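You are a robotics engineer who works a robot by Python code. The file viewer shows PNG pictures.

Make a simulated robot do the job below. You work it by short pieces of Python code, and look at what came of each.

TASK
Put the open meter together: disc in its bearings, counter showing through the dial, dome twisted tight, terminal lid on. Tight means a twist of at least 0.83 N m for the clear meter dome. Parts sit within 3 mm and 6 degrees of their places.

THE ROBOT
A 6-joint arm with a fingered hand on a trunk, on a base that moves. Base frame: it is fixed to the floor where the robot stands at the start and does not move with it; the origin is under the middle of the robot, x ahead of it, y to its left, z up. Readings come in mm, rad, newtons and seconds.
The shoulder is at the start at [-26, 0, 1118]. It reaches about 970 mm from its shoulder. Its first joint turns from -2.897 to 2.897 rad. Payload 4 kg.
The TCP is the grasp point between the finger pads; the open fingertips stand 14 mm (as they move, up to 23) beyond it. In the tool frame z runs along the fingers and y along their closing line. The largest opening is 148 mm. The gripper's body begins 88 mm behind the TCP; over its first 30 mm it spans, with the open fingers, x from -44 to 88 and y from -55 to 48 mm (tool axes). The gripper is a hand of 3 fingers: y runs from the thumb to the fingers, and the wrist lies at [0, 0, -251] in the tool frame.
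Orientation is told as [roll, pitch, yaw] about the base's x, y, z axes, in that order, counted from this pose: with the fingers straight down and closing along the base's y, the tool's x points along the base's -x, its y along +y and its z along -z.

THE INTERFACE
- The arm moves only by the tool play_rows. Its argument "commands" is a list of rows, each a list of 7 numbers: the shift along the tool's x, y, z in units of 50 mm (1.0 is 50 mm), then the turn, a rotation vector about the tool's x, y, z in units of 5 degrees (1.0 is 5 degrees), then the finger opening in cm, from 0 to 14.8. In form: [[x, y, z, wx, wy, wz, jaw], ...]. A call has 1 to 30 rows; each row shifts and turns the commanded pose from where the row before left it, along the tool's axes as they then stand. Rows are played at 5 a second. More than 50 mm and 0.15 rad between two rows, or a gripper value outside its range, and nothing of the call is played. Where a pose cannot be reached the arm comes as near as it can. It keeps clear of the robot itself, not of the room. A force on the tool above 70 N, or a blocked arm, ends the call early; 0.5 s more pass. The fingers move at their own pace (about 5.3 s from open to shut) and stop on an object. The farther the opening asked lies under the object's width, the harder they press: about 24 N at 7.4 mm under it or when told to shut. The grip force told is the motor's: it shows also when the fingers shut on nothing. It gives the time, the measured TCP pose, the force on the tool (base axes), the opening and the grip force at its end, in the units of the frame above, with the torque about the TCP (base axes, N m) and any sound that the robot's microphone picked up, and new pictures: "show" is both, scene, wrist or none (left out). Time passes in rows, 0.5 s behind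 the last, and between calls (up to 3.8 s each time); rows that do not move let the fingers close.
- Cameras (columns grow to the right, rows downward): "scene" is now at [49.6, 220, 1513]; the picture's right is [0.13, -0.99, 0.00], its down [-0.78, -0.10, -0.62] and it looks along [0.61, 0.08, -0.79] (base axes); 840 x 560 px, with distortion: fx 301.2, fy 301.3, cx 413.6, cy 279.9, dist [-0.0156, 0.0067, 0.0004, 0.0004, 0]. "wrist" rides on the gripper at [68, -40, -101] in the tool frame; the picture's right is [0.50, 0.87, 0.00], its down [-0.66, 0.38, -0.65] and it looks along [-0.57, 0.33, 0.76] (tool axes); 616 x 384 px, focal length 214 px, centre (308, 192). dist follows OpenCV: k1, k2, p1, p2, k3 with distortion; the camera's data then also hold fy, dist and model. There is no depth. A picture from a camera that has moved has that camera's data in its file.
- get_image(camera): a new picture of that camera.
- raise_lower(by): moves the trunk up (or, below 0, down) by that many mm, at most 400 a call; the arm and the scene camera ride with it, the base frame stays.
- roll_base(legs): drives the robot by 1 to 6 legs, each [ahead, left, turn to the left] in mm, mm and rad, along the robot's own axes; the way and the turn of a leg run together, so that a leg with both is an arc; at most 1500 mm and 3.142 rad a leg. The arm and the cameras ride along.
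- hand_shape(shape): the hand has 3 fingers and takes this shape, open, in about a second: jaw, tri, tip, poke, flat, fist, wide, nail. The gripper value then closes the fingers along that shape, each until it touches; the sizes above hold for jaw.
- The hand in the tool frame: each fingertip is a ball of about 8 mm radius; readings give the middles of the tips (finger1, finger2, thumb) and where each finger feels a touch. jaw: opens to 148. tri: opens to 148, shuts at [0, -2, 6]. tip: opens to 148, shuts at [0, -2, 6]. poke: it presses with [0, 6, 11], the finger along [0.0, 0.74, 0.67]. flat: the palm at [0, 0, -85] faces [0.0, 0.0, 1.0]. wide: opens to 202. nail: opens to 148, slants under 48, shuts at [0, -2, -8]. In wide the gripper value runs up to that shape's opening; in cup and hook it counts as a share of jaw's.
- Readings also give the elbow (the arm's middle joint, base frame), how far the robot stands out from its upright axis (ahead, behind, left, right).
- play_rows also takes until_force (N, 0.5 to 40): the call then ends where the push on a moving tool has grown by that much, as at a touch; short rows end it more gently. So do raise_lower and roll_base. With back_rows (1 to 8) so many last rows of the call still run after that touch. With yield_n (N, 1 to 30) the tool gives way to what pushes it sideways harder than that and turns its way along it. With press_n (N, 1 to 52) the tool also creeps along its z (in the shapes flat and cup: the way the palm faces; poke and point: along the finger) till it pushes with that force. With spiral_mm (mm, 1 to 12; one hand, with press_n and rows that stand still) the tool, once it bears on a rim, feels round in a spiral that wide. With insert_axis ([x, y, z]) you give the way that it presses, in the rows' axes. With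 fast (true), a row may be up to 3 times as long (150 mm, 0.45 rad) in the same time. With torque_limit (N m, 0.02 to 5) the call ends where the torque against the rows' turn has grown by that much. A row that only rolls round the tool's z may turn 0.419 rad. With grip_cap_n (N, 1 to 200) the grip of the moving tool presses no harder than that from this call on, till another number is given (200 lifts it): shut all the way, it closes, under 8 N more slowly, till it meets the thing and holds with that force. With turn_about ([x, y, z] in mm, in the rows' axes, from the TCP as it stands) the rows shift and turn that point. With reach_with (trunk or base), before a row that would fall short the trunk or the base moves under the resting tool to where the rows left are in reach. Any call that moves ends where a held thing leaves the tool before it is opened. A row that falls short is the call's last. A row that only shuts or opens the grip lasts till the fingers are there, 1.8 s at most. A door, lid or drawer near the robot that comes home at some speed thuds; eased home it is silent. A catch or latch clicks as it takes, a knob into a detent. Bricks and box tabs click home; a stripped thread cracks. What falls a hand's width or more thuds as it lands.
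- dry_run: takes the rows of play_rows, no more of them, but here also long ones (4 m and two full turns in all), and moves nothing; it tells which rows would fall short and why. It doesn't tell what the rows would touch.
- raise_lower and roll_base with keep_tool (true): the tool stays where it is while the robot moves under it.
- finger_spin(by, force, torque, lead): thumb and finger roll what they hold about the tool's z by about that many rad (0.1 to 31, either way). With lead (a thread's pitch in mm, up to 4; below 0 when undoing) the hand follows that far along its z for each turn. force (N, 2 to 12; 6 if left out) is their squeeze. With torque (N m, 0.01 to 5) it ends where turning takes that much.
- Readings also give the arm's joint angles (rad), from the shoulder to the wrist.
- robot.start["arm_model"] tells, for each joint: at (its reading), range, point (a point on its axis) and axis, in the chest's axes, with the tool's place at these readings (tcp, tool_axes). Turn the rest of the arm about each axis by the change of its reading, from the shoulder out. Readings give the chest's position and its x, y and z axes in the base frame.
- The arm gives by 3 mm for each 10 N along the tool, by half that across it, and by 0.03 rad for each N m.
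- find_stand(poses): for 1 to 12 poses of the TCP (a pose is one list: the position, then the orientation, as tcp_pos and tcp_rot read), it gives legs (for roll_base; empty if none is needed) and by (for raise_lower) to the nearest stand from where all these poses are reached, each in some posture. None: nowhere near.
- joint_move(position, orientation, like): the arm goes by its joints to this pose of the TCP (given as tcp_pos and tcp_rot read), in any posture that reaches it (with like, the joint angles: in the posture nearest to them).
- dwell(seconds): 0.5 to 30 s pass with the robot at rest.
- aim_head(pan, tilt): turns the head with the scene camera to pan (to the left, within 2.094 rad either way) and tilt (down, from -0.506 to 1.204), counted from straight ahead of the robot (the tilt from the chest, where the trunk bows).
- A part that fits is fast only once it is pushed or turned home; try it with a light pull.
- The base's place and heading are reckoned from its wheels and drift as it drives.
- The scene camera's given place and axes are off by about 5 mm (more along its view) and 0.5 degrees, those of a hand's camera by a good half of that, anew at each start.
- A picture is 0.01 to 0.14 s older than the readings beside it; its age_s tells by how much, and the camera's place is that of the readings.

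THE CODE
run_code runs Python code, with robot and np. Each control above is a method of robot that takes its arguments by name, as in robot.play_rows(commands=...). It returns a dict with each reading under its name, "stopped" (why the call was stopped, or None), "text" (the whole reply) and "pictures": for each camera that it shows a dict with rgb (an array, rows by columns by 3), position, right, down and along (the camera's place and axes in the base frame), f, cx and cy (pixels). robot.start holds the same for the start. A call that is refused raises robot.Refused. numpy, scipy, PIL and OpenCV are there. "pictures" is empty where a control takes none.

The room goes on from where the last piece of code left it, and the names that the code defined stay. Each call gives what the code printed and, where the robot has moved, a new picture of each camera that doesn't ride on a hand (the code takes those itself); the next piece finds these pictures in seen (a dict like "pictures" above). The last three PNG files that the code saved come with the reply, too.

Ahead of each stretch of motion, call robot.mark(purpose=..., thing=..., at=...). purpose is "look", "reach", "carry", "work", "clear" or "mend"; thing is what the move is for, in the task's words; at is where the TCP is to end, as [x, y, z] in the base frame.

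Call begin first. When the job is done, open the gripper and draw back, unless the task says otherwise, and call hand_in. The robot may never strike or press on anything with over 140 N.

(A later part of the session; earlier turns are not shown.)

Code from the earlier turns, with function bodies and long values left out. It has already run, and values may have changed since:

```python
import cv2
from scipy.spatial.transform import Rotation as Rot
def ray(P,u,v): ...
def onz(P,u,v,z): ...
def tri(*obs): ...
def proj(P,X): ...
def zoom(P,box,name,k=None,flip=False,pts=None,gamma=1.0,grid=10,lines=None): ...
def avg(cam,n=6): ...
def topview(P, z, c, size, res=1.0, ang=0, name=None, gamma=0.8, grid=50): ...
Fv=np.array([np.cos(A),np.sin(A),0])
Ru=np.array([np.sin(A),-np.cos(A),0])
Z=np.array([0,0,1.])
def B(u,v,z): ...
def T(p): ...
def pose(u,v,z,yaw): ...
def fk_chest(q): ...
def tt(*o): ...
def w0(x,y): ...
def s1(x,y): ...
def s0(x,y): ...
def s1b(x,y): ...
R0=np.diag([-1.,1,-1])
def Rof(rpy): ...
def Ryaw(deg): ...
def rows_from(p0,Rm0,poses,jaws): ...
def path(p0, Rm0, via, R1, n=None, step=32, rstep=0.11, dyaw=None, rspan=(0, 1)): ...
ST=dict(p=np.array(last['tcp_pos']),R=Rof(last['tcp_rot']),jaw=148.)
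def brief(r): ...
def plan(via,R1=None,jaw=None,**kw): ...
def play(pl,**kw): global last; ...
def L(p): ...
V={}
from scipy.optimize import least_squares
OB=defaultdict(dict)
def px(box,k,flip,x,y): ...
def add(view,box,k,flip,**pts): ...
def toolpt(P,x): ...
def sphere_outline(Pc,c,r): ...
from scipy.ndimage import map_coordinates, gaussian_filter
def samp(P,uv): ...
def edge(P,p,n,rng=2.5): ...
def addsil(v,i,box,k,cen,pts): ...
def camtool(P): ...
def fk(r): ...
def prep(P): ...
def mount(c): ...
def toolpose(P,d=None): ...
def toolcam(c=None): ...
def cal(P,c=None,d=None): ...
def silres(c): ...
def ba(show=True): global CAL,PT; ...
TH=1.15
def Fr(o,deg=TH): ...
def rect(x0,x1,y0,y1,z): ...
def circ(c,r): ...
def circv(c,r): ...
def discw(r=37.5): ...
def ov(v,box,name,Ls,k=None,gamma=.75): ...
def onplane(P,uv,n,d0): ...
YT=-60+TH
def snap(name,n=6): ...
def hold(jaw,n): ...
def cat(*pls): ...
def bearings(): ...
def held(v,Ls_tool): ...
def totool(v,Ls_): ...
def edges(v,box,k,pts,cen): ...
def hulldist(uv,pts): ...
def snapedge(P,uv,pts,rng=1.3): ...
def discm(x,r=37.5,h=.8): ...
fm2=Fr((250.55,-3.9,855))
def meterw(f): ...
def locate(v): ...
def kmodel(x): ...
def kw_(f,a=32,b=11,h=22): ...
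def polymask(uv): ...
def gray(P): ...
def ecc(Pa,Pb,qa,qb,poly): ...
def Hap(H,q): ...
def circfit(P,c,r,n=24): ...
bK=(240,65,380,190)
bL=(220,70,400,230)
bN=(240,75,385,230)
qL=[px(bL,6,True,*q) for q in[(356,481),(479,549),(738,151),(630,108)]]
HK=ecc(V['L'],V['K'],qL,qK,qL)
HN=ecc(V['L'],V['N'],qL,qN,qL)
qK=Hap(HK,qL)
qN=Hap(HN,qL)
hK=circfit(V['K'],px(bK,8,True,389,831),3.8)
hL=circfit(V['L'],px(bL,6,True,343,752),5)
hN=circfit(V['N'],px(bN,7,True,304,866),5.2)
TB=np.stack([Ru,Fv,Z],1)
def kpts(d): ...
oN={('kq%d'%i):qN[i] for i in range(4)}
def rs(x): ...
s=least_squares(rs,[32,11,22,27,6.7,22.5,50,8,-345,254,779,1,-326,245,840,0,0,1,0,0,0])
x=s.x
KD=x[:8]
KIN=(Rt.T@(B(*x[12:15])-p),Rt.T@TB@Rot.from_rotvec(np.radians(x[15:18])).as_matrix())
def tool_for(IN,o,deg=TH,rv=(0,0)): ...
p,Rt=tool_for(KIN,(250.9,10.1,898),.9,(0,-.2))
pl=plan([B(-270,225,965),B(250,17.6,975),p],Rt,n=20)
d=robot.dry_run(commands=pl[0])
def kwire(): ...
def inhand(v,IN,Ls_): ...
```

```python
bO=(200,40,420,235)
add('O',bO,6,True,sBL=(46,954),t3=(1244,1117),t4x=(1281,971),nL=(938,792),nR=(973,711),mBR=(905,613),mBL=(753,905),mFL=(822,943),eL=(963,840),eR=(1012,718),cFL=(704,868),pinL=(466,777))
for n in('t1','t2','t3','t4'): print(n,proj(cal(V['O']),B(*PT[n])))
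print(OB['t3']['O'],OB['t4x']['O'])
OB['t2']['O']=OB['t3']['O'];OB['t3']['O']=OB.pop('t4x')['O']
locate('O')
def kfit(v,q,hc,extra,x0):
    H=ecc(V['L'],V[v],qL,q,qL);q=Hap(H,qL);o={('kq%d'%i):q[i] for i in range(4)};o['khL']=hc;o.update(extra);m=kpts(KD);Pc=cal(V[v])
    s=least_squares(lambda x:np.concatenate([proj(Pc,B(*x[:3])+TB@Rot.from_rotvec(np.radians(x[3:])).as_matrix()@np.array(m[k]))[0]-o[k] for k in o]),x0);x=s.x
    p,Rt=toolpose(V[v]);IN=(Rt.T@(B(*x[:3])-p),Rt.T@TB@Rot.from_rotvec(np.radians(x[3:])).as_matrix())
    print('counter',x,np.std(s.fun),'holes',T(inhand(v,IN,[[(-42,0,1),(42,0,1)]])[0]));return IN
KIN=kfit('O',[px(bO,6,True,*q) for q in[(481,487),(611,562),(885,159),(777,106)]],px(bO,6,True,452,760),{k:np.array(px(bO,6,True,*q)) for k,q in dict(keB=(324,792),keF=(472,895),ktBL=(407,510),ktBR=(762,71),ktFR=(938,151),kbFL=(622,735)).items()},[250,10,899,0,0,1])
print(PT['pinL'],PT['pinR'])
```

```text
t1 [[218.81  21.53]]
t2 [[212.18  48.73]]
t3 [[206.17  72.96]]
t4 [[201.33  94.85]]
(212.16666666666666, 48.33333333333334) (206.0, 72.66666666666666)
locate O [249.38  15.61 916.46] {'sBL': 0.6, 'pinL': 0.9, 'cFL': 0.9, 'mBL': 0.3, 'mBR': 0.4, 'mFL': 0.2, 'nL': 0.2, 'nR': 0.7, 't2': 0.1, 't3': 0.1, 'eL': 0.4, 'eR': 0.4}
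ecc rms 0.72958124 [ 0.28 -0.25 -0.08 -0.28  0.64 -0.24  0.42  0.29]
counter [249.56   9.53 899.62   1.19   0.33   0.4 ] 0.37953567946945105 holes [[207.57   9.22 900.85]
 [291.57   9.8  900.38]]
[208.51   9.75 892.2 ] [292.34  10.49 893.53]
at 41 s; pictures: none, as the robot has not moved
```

```python
def track(v0,v1,names,hw=5,rng=4):
    for n in names:
        if v0 not in OB[n] or n not in PT: continue
        a=np.array(OB[n][v0]);X=B(*PT[n]);b=a+proj(cal(V[v1]),X)[0]-proj(cal(V[v0]),X)[0]
        gx,gy=np.meshgrid(np.arange(-hw,hw+1.),np.arange(-hw,hw+1.));ga=gaussian_filter(gray(V[v0]),.6);gb=gaussian_filter(gray(V[v1]),.6)
        def J(v): p=proj(cal(V[v]),[X,X+[1,0,0],X+[0,1,0]]);return (p[1:]-p[0]).T
        Aff=J(v1)@np.linalg.inv(J(v0));hx=Aff[0,0]*gx+Aff[0,1]*gy;hy=Aff[1,0]*gx+Aff[1,1]*gy
        t=map_coordinates(ga,[a[1]+gy,a[0]+gx],order=1);t=(t-t.mean())/t.std();best=(-1,b)
        for st,rg in((1,rng),(.2,1)):
            c=best[1]
            for dx in np.arange(-rg,rg+.01,st):
                for dy in np.arange(-rg,rg+.01,st):
                    w=map_coordinates(gb,[c[1]+dy+hy,c[0]+dx+hx],order=1);sc=((w-w.mean())/(w.std()+1e-6)*t).mean()
                    if sc>best[0]: best=(sc,c+[dx,dy])
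        if best[0]>.85: OB[n][v1]=tuple(best[1])
Rt=Rot.from_rotvec(np.radians([0,0,.3])).as_matrix()@ST['R']
play(plan([ST['p']+.7*Ru+.3*Fv-5.2*Z],Rt,n=3),until_force=3);snap('P')
track('O','P',['sBL','t2','t3','nL','nR','eL','eR','mFL','mBR','cFL']);locate('P')
print(T(inhand('P',KIN,[[(-42,0,1),(42,0,1)]])[0]))
ov('P',(240,60,390,230),'a.png',meterw(fm2)+inhand('P',KIN,kwire()))
zoom(V['P'],(315,75,375,135),'b.png',k=14,flip=True)
```

```text
t 41.9 T [251.15  17.   912.9 ] rot [ -3.61   0.8  -58.96] F [-0.1, 0.7, 0.6] M [-0.01, 0.03, 0.0] gap 26.0 ff 11.5 stop stopped in row 3: the force on the tool changed by as much as was asked; the commanded pose now lies on the row's line, as far along as the tool got
   fingertips: [[7.1, 9.8, 1.8], [-9.3, 10.0, 1.3], [-0.2, -21.9, 6.2]] | touch: [[7.9, 5.3, 3.6], [-9.1, 5.6, 3.8], [-0.2, -17.1, 6.4]] | joint angles: [0.665, 0.407, 0.0, 2.016, 0.091, 0.67, -0.742] | joints allow a turn about the tool's z of: [3.665, -2.269] | trunk travel left (down, up): [-268.0, 49.0] | stopped in row 3: the force on the tool changed by as much as was asked; the commanded pose now lies on the row's line, as far along as the tool got
   cmd [251.15  17.   912.9 ]
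  snap P [250.73  17.38 912.35] [ -3.6    0.79 -58.94]
locate P [250.62  17.47 912.43] {'sBL': 0.3, 'cFL': 0.3, 'mBR': 0.8, 'mFL': 0.2, 'nL': 0.1, 'nR': 0.7, 't2': 0.1, 't3': 0.2, 'eL': 0.5, 'eR': 0.4}
[[208.81  11.1  896.81]
 [292.81  11.67 896.35]]
a.png k 5 box (240, 60, 390, 230) size (750, 850) flip True
b.png k 14 box (315, 75, 375, 135) size (840, 840) flip True
at 42 s; pictures: scene, a.png, b.png
```

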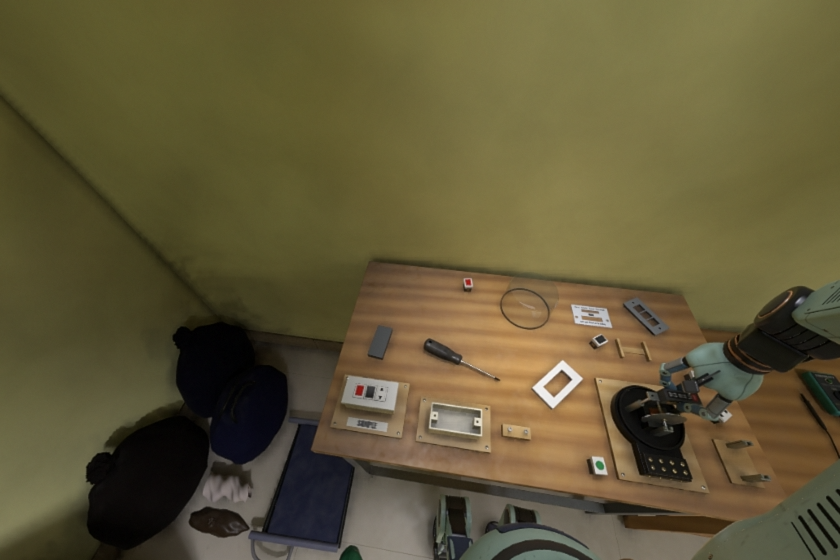

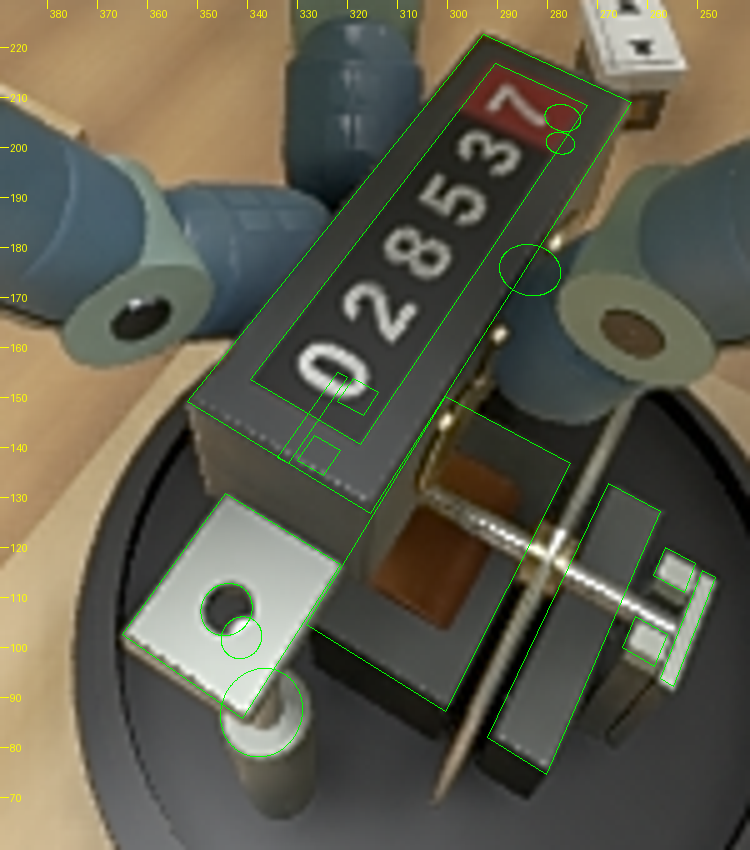

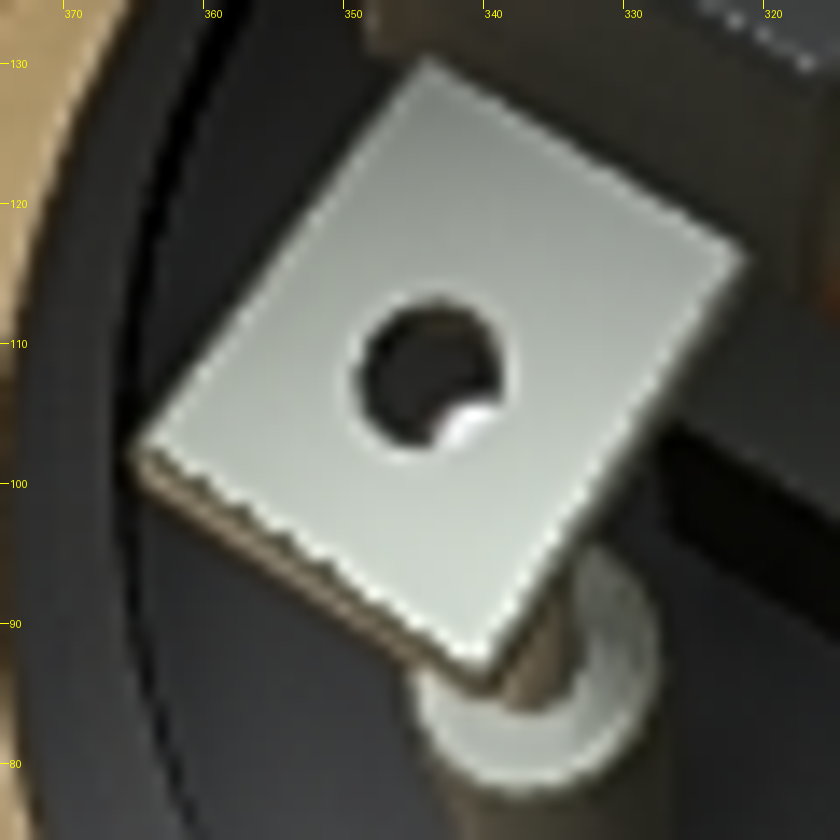

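```python
ST['p']=B(251.0,17.8,912.4)
play(plan([ST['p']-.3*Ru-1.1*Fv-1*Z],n=2));snap('Q')
trk=['sBL','t2','t3','nL','nR','eL','eR','mFL','mBR','cFL']
track('O','Q',trk);locate('Q')
print(T(inhand('Q',KIN,[[(-42,0,1),(42,0,1)]])[0]))
ov('Q',(240,60,390,230),'a.png',meterw(fm2)+inhand('Q',KIN,kwire()))
zoom(V['Q'],(315,75,375,135),'b.png',k=14,flip=True)
```

```text
t 42.5 T [250.35  17.81 912.1 ] rot [ -3.55   0.74 -58.79] F [0.1, -0.1, 2.1] M [-0.04, 0.01, 0.03] gap 25.8 ff 12.6 stop None
   fingertips: [[7.1, 9.8, 1.8], [-7.4, 9.8, 2.1], [-0.2, -21.9, 6.2]] | touch: [[8.6, 4.8, 4.1], [-8.5, 5.4, 4.5], [0.4, -17.1, 6.8]] | joint angles: [0.663, 0.405, 0.0, 2.018, 0.091, 0.668, -0.74] | joints allow a turn about the tool's z of: [3.665, -2.269] | trunk travel left (down, up): [-268.0, 49.0]
   cmd [250.7  16.7 911.4]
  snap Q [249.69  17.32 912.15] [ -3.63   0.68 -58.83]
locate Q [249.54  17.36 912.21] {'sBL': 0.8, 'cFL': 0.4, 'mBR': 0.9, 'mFL': 0.2, 'nL': 0.2, 'nR': 0.8, 't2': 0.1, 't3': 0.3, 'eL': 0.5, 'eR': 0.4}
[[207.77  10.92 896.52]
 [291.77  11.62 896.22]]
a.png k 5 box (240, 60, 390, 230) size (750, 850) flip True
b.png k 14 box (315, 75, 375, 135) size (840, 840) flip True
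at 43 s; pictures: scene, a.png, b.png
```

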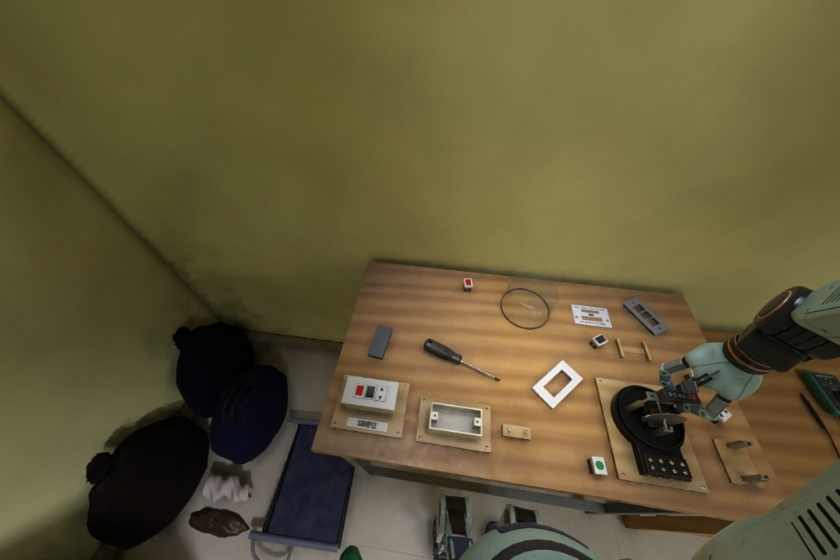

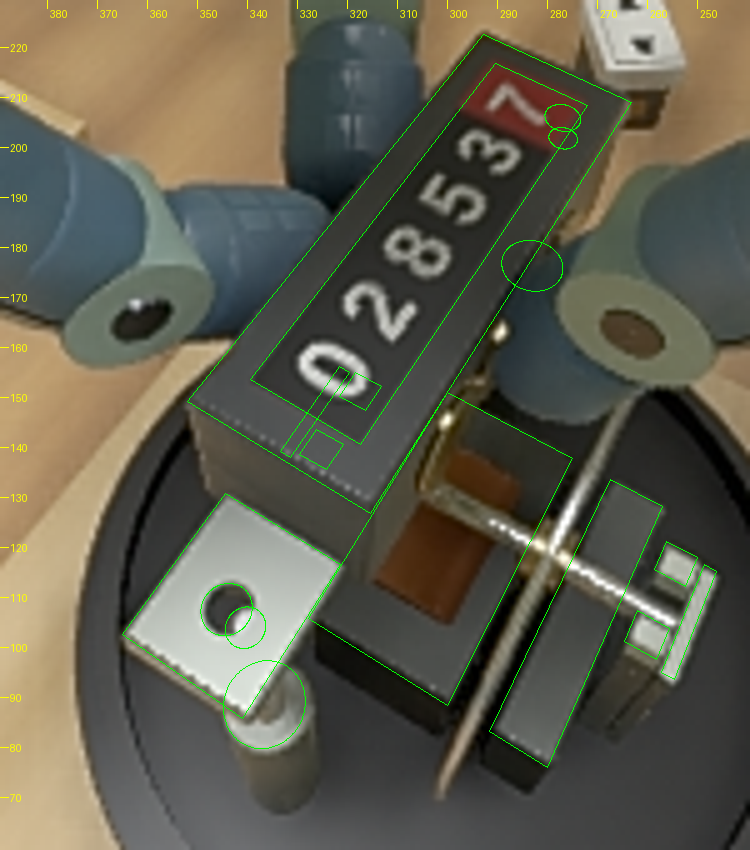

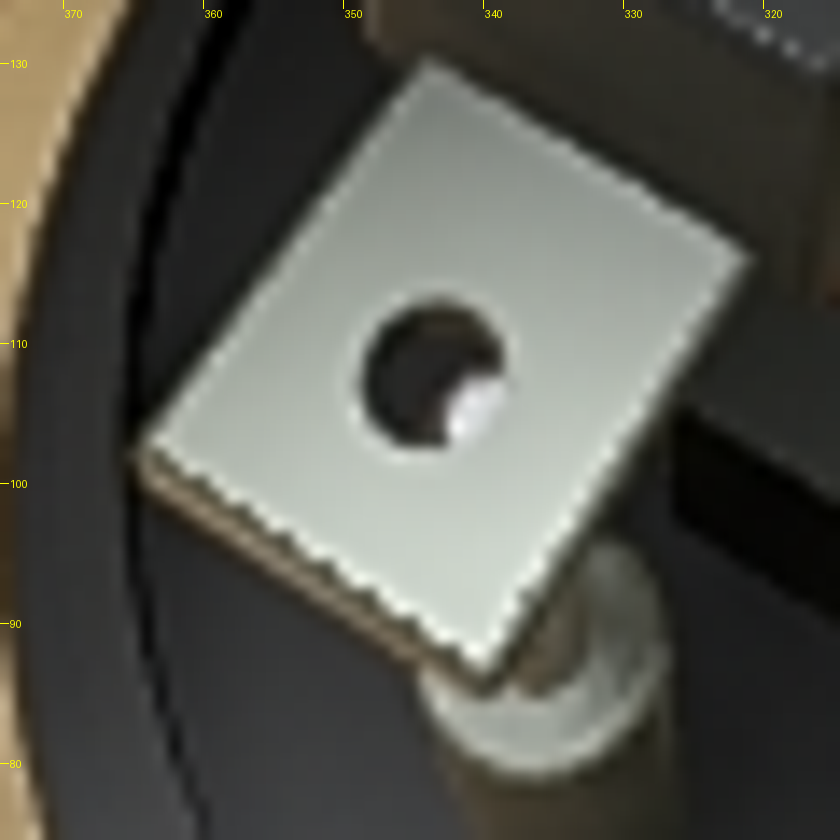

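```python
Rt=Rot.from_rotvec(np.radians([0,0,.4])).as_matrix()@ST['R']
play(plan([ST['p']+.7*Ru-1.6*Fv+1.2*Z],Rt,n=2));snap('Q')
track('O','Q',trk);locate('Q')
print(T(inhand('Q',KIN,[[(-42,0,1),(42,0,1)]])[0]))
ov('Q',(240,60,390,230),'a.png',meterw(fm2)+inhand('Q',KIN,kwire()))
zoom(V['Q'],(315,75,375,135),'b.png',k=14,flip=True)
```

```text
t 43.3 T [251.84  14.41 911.7 ] rot [ -3.78   0.74 -58.33] F [-0.2, -0.3, -1.5] M [0.03, 0.0, -0.02] gap 25.8 ff 12.9 stop None
   fingertips: [[7.1, 9.8, 1.8], [-7.4, 9.8, 2.1], [-0.2, -21.9, 6.2]] | touch: [[8.8, 5.4, 5.2], [-8.2, 4.7, 5.1], [-0.5, -16.7, 6.9]] | joint angles: [0.668, 0.401, 0.0, 2.023, 0.091, 0.667, -0.754] | joints allow a turn about the tool's z of: [3.665, -2.269] | trunk travel left (down, up): [-268.0, 49.0]
   cmd [251.4  15.1 912.6]
  snap Q [250.82  14.64 912.57] [ -3.72   0.71 -58.38]
locate Q [250.79  14.7  912.5 ] {'sBL': 0.5, 'cFL': 1.2, 'mBR': 0.5, 'mFL': 0.2, 'nL': 0.2, 'nR': 0.6, 't2': 0.2, 't3': 0.2, 'eL': 0.5, 'eR': 0.4}
[[209.06   7.89 896.84]
 [293.05   9.28 896.48]]
a.png k 5 box (240, 60, 390, 230) size (750, 850) flip True
b.png k 14 box (315, 75, 375, 135) size (840, 840) flip True
at 43 s; pictures: scene, a.png, b.png
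```

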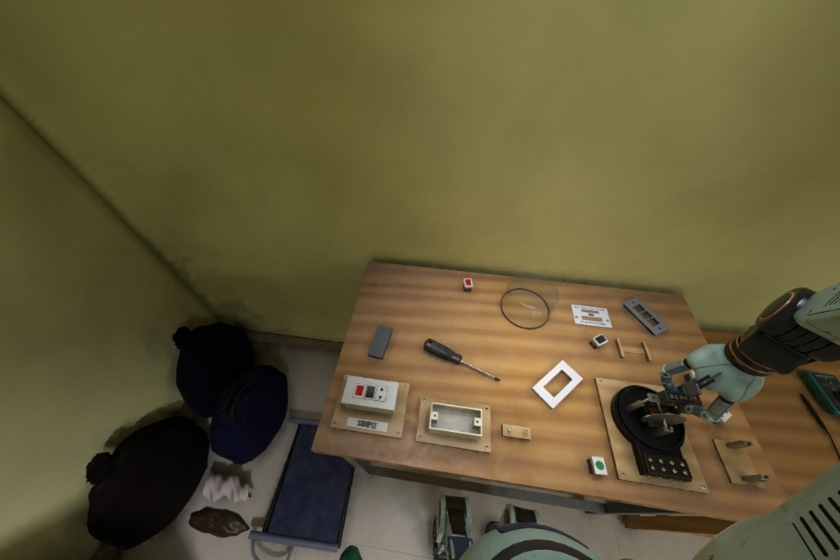

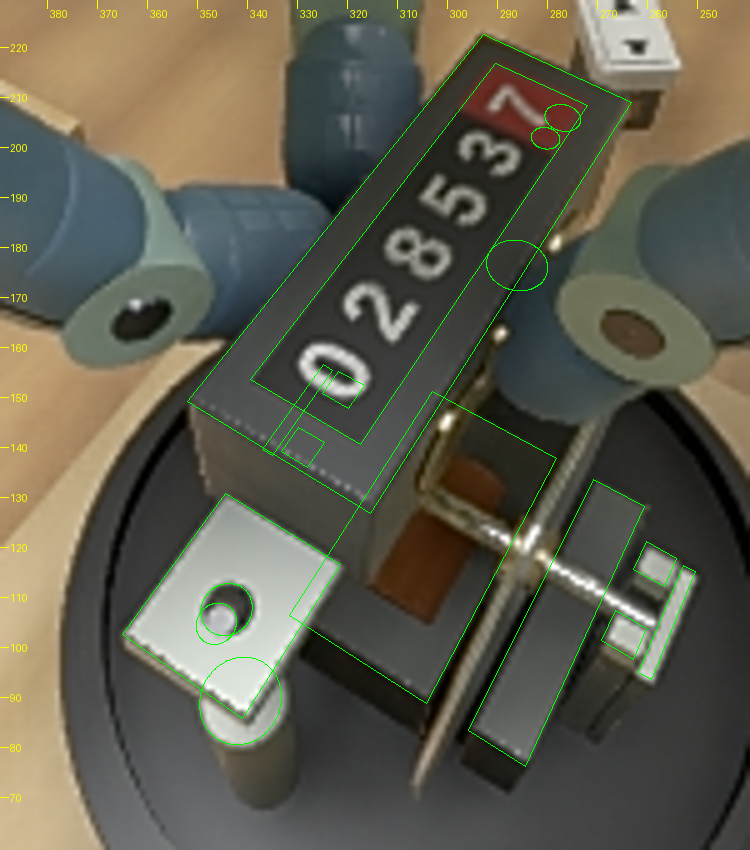

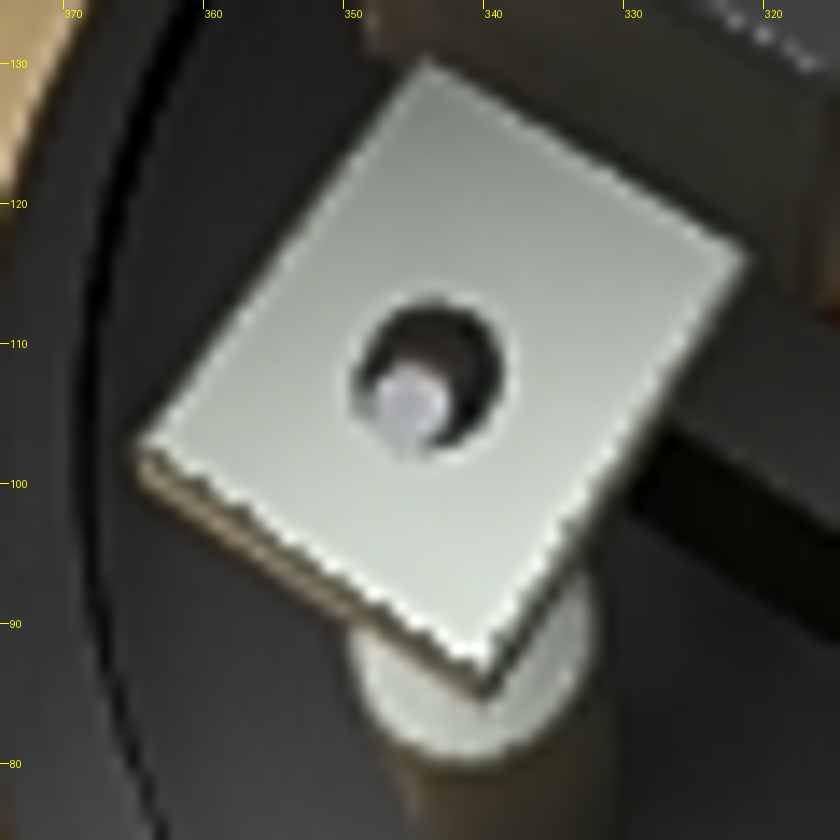

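```python
play(plan([ST['p']-.3*Ru+.2*Fv-9.5*Z],n=6),until_force=6);snap('R')
track('O','R',trk);locate('R')
print(T(inhand('R',KIN,[[(-42,0,1),(42,0,1)]])[0]))
ov('R',(240,60,390,230),'a.png',meterw(fm2)+inhand('R',KIN,kwire()))
zoom(V['R'],(315,75,375,135),'b.png',k=14,flip=True)
```

```text
t 45.0 T [250.58  16.41 903.  ] rot [ -3.72   0.74 -58.44] F [1.1, 0.5, -0.3] M [0.0, -0.03, 0.0] gap 25.8 ff 12.3 stop None
   fingertips: [[7.1, 9.8, 1.8], [-7.4, 9.8, 2.1], [-0.2, -21.9, 6.2]] | touch: [[7.5, 5.0, 4.9], [-7.5, 5.4, 5.2], [0.2, -16.9, 6.5]] | joint angles: [0.665, 0.422, 0.0, 2.025, 0.093, 0.644, -0.754] | joints allow a turn about the tool's z of: [3.665, -2.269] | trunk travel left (down, up): [-268.0, 49.0]
   cmd [251.1  15.3 903.1]
  snap R [250.78  15.86 903.5 ] [ -3.67   0.69 -58.46]
locate R [250.62  15.23 903.13] {'sBL': 0.2, 'cFL': 1.1, 'mBR': 0.4, 'mFL': 0.2, 'nL': 0.3, 'nR': 0.7, 't2': 0.2, 't3': 0.1, 'eL': 0.5, 'eR': 0.5}
[[208.89   8.48 887.46]
 [292.88   9.77 887.12]]
a.png k 5 box (240, 60, 390, 230) size (750, 850) flip True
b.png k 14 box (315, 75, 375, 135) size (840, 840) flip True
at 45 s; pictures: scene, a.png, b.png
```

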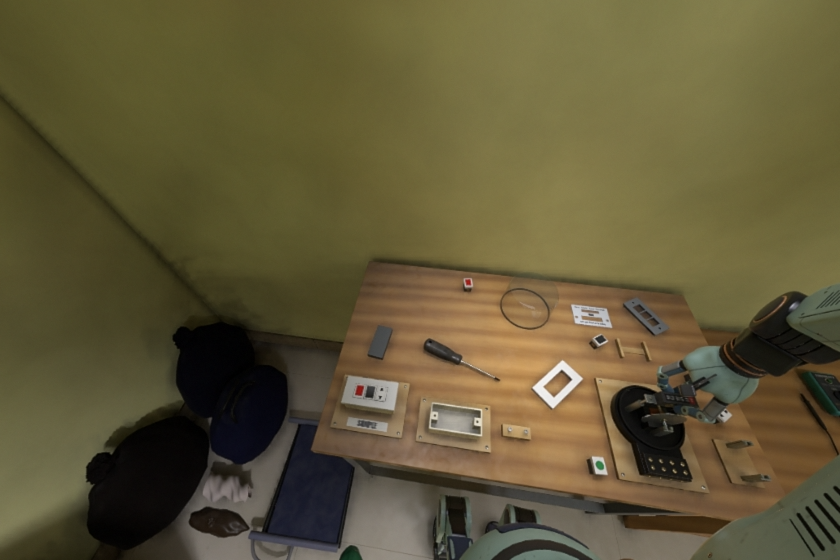

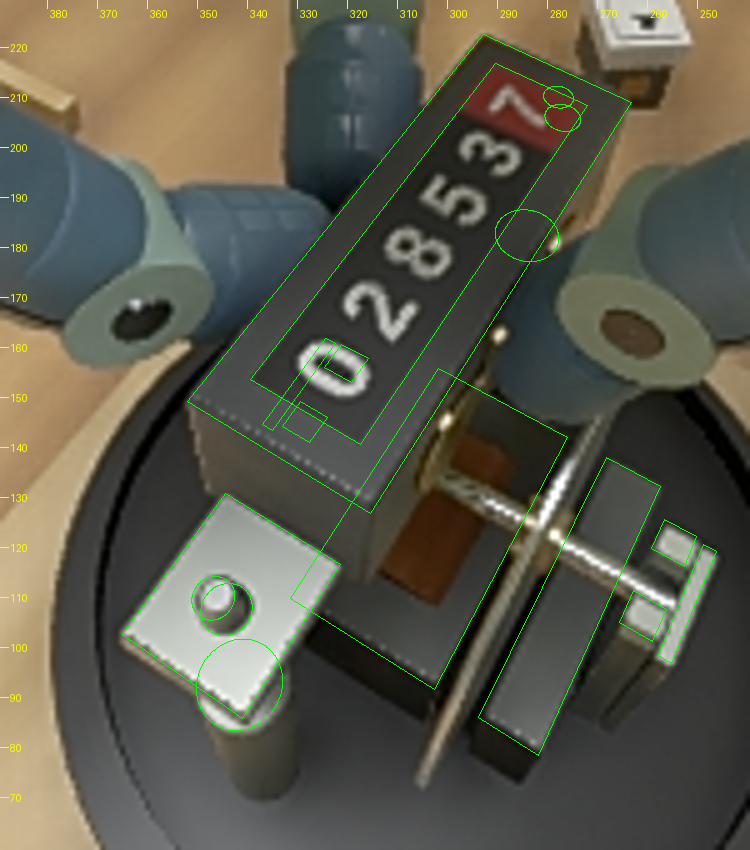

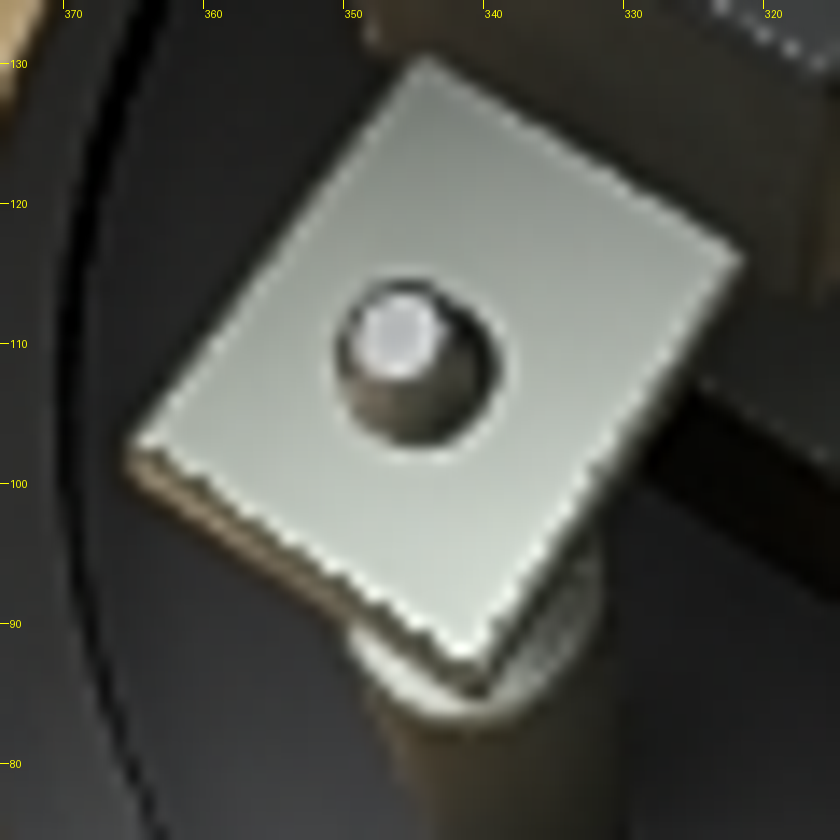

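```python
c=T(ST['p'])
robot.mark(purpose='clear',thing='counter',at=L(ST['p']))
play(hold(34,2));snap('T')
track('R','T',trk);locate('T')
fk2=Fr((250.3,9.7,858.3),1.0)
ov('T',(230,60,390,230),'a.png',[fk2(l) for l in kwire()]+discm([250.75,-13.9,848.3,0,TH],38))
V['s']=avg('scene');ov('s',(600,365,740,465),'c.png',[fk2(l) for l in kwire()],k=9)
```

```text
t 46.5 T [250.66  16.36 903.2 ] rot [ -3.78   0.69 -58.38] F [0.6, 1.0, -0.4] M [0.03, 0.01, 0.02] gap 33.5 ff 0.1 stop None
   mean force: [0.08, 0.2, -0.31] | fingertips: [[20.3, 11.6, 6.3], [-20.9, 12.4, 6.4], [-0.3, -25.2, 6.2]] | joint angles: [0.665, 0.422, 0.0, 2.025, 0.093, 0.644, -0.754] | joints allow a turn about the tool's z of: [3.665, -2.269] | trunk travel left (down, up): [-268.0, 49.0]
   cmd [251.1  15.3 903.1]
  snap T [250.84  15.84 903.61] [ -3.7    0.66 -58.42]
locate T [250.59  15.25 903.32] {'sBL': 0.3, 'cFL': 1.0, 'mBR': 0.4, 'mFL': 0.3, 'nL': 0.3, 'nR': 0.8, 't2': 0.3, 't3': 0.1, 'eL': 0.3, 'eR': 0.5}
a.png k 5 box (230, 60, 390, 230) size (800, 850) flip True
noise 1.0820105500231785
c.png k 9 box (600, 365, 740, 465) size (1260, 900) flip False
at 47 s; pictures: scene, a.png, c.png
```

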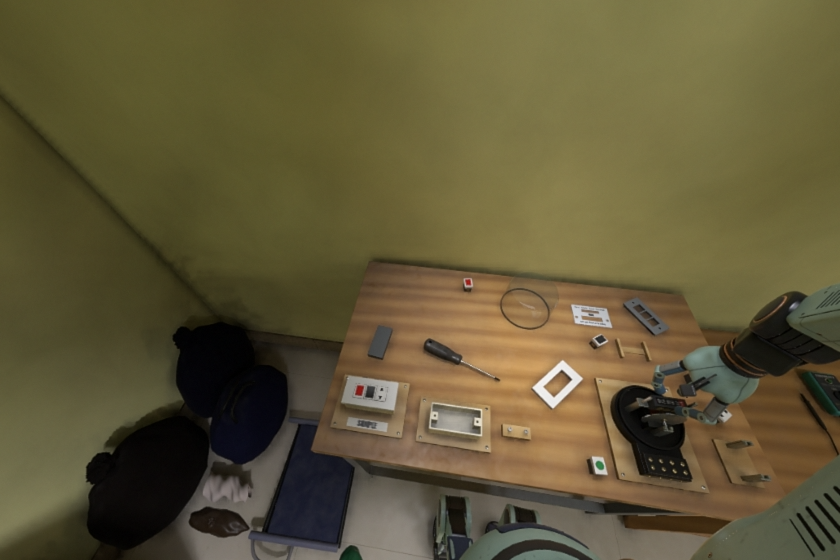

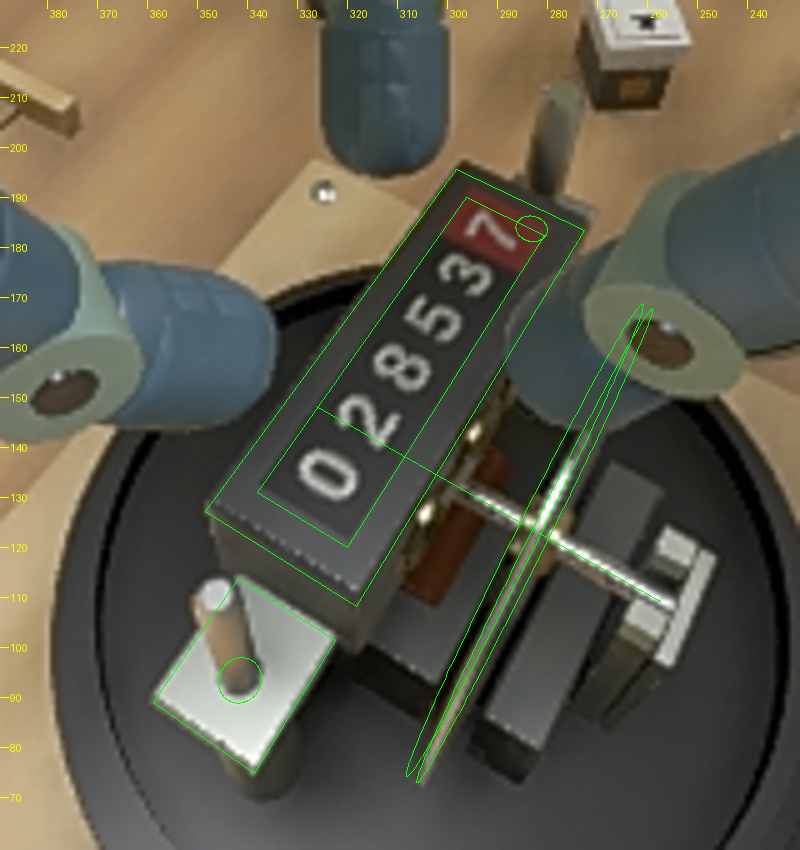

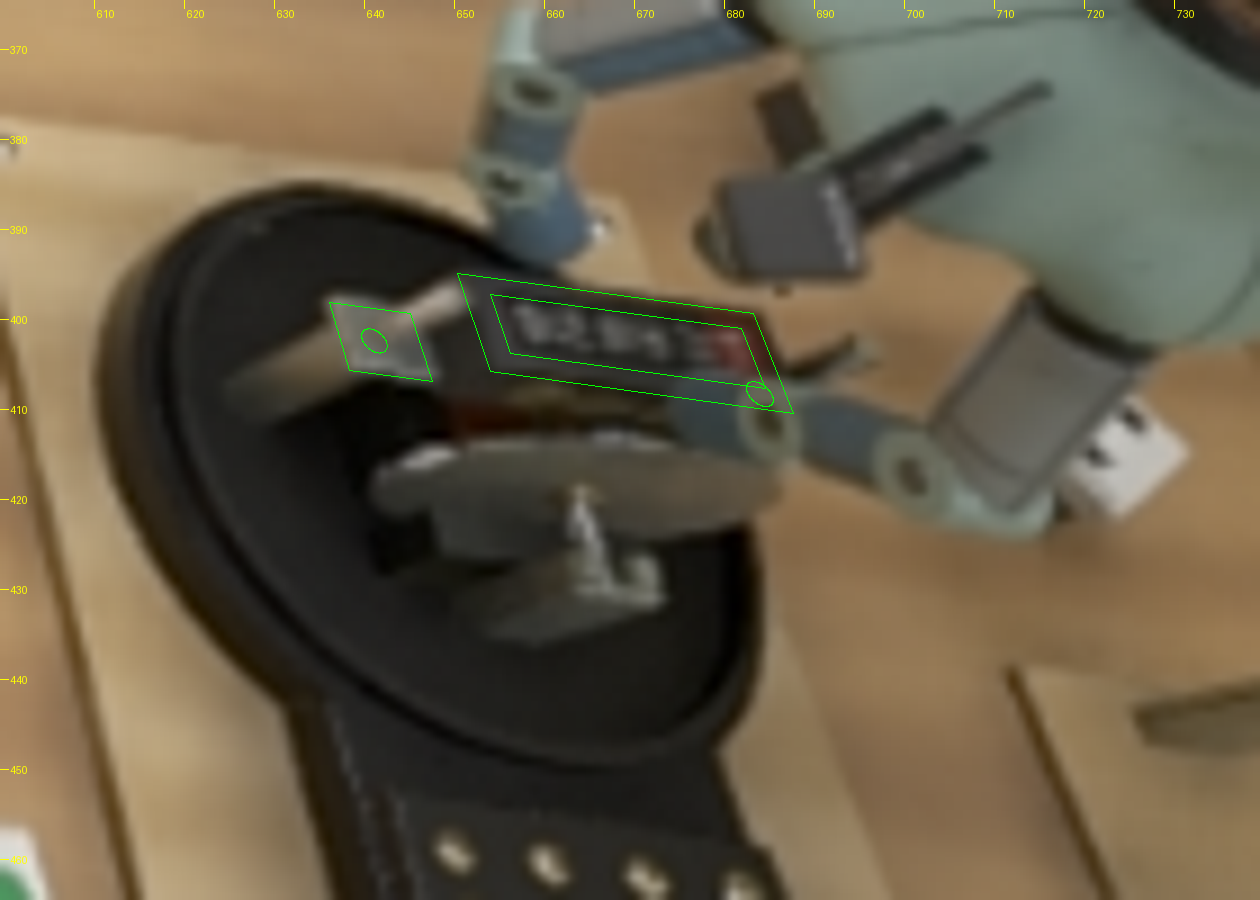

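```python
robot.mark(purpose='reach',thing='dial',at=L(B(193,280,845)))
play(plan([B(250,18,940),B(235,90,940)],Ryaw(YT),jaw=60,n=5))
last=robot.hand_shape(shape='nail');brief(last);ST['jaw']=148.;snap('U')
play(plan([B(195,278,935),B(193,280,845)],jaw=84,n=11));snap('V')
zoom(V['U'],(0,0,616,384),'a.png',flip=True,grid=50,gamma=.8)
zoom(V['V'],(0,0,616,384),'b.png',flip=True,grid=50,gamma=.8)
zoom(V['V'],(220,45,400,200),'c.png',k=7,flip=True)
```

```text
t 47.9 T [232.69  89.44 938.3 ] rot [ -0.34  -0.17 -58.67] F [0.0, 0.1, -0.3] M [0.0, 0.03, 0.01] gap 60.1 ff 0.1 stop None
   fingertips: [[32.9, 18.1, 6.1], [-32.3, 19.1, 6.3], [-0.1, -38.2, 6.5]] | joint angles: [0.56, 0.417, 0.0, 1.871, 0.103, 0.742, -0.644] | joints allow a turn about the tool's z of: [3.665, -2.269] | trunk travel left (down, up): [-268.0, 49.0]
   cmd [235.  90. 940.]
t 48.8 T [232.98  88.93 938.3 ] rot [ -0.17   0.   -58.67] F [-0.2, -0.3, -0.2] M [-0.02, 0.01, 0.04] gap 138.2 ff 0.2 stop None
   fingertips: [[70.1, 39.8, 5.9], [-68.9, 39.4, 6.4], [0.0, -80.8, 6.8]] | joint angles: [0.562, 0.417, 0.0, 1.873, 0.106, 0.74, -0.646] | trunk travel left (down, up): [-268.0, 49.0]
  snap U [232.93  89.07 937.84] [ -0.19  -0.05 -58.69]
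t 51.5 T [191.55 279.58 840.7 ] rot [ -0.29   0.   -58.67] F [-1.1, 0.3, -0.2] M [0.01, -0.04, 0.02] gap 83.3 ff 0.0 stop None
   fingertips: [[42.7, 24.3, 6.6], [-43.2, 25.4, 6.7], [0.5, -50.4, 6.1]] | joint angles: [0.337, 0.913, 0.0, 1.18, 0.056, 0.922, -0.379] | joints allow a turn about the tool's z of: [3.316, -2.618] | trunk travel left (down, up): [-268.0, 49.0]
   cmd [193. 280. 845.]
  snap V [190.81 280.11 841.19] [ -0.26   0.   -58.71]
a.png k 2 box (0, 0, 616, 384) size (1232, 768) flip True
b.png k 2 box (0, 0, 616, 384) size (1232, 768) flip True
c.png k 7 box (220, 45, 400, 200) size (1260, 1085) flip True
at 52 s; pictures: scene, a.png, b.png, c.png
```

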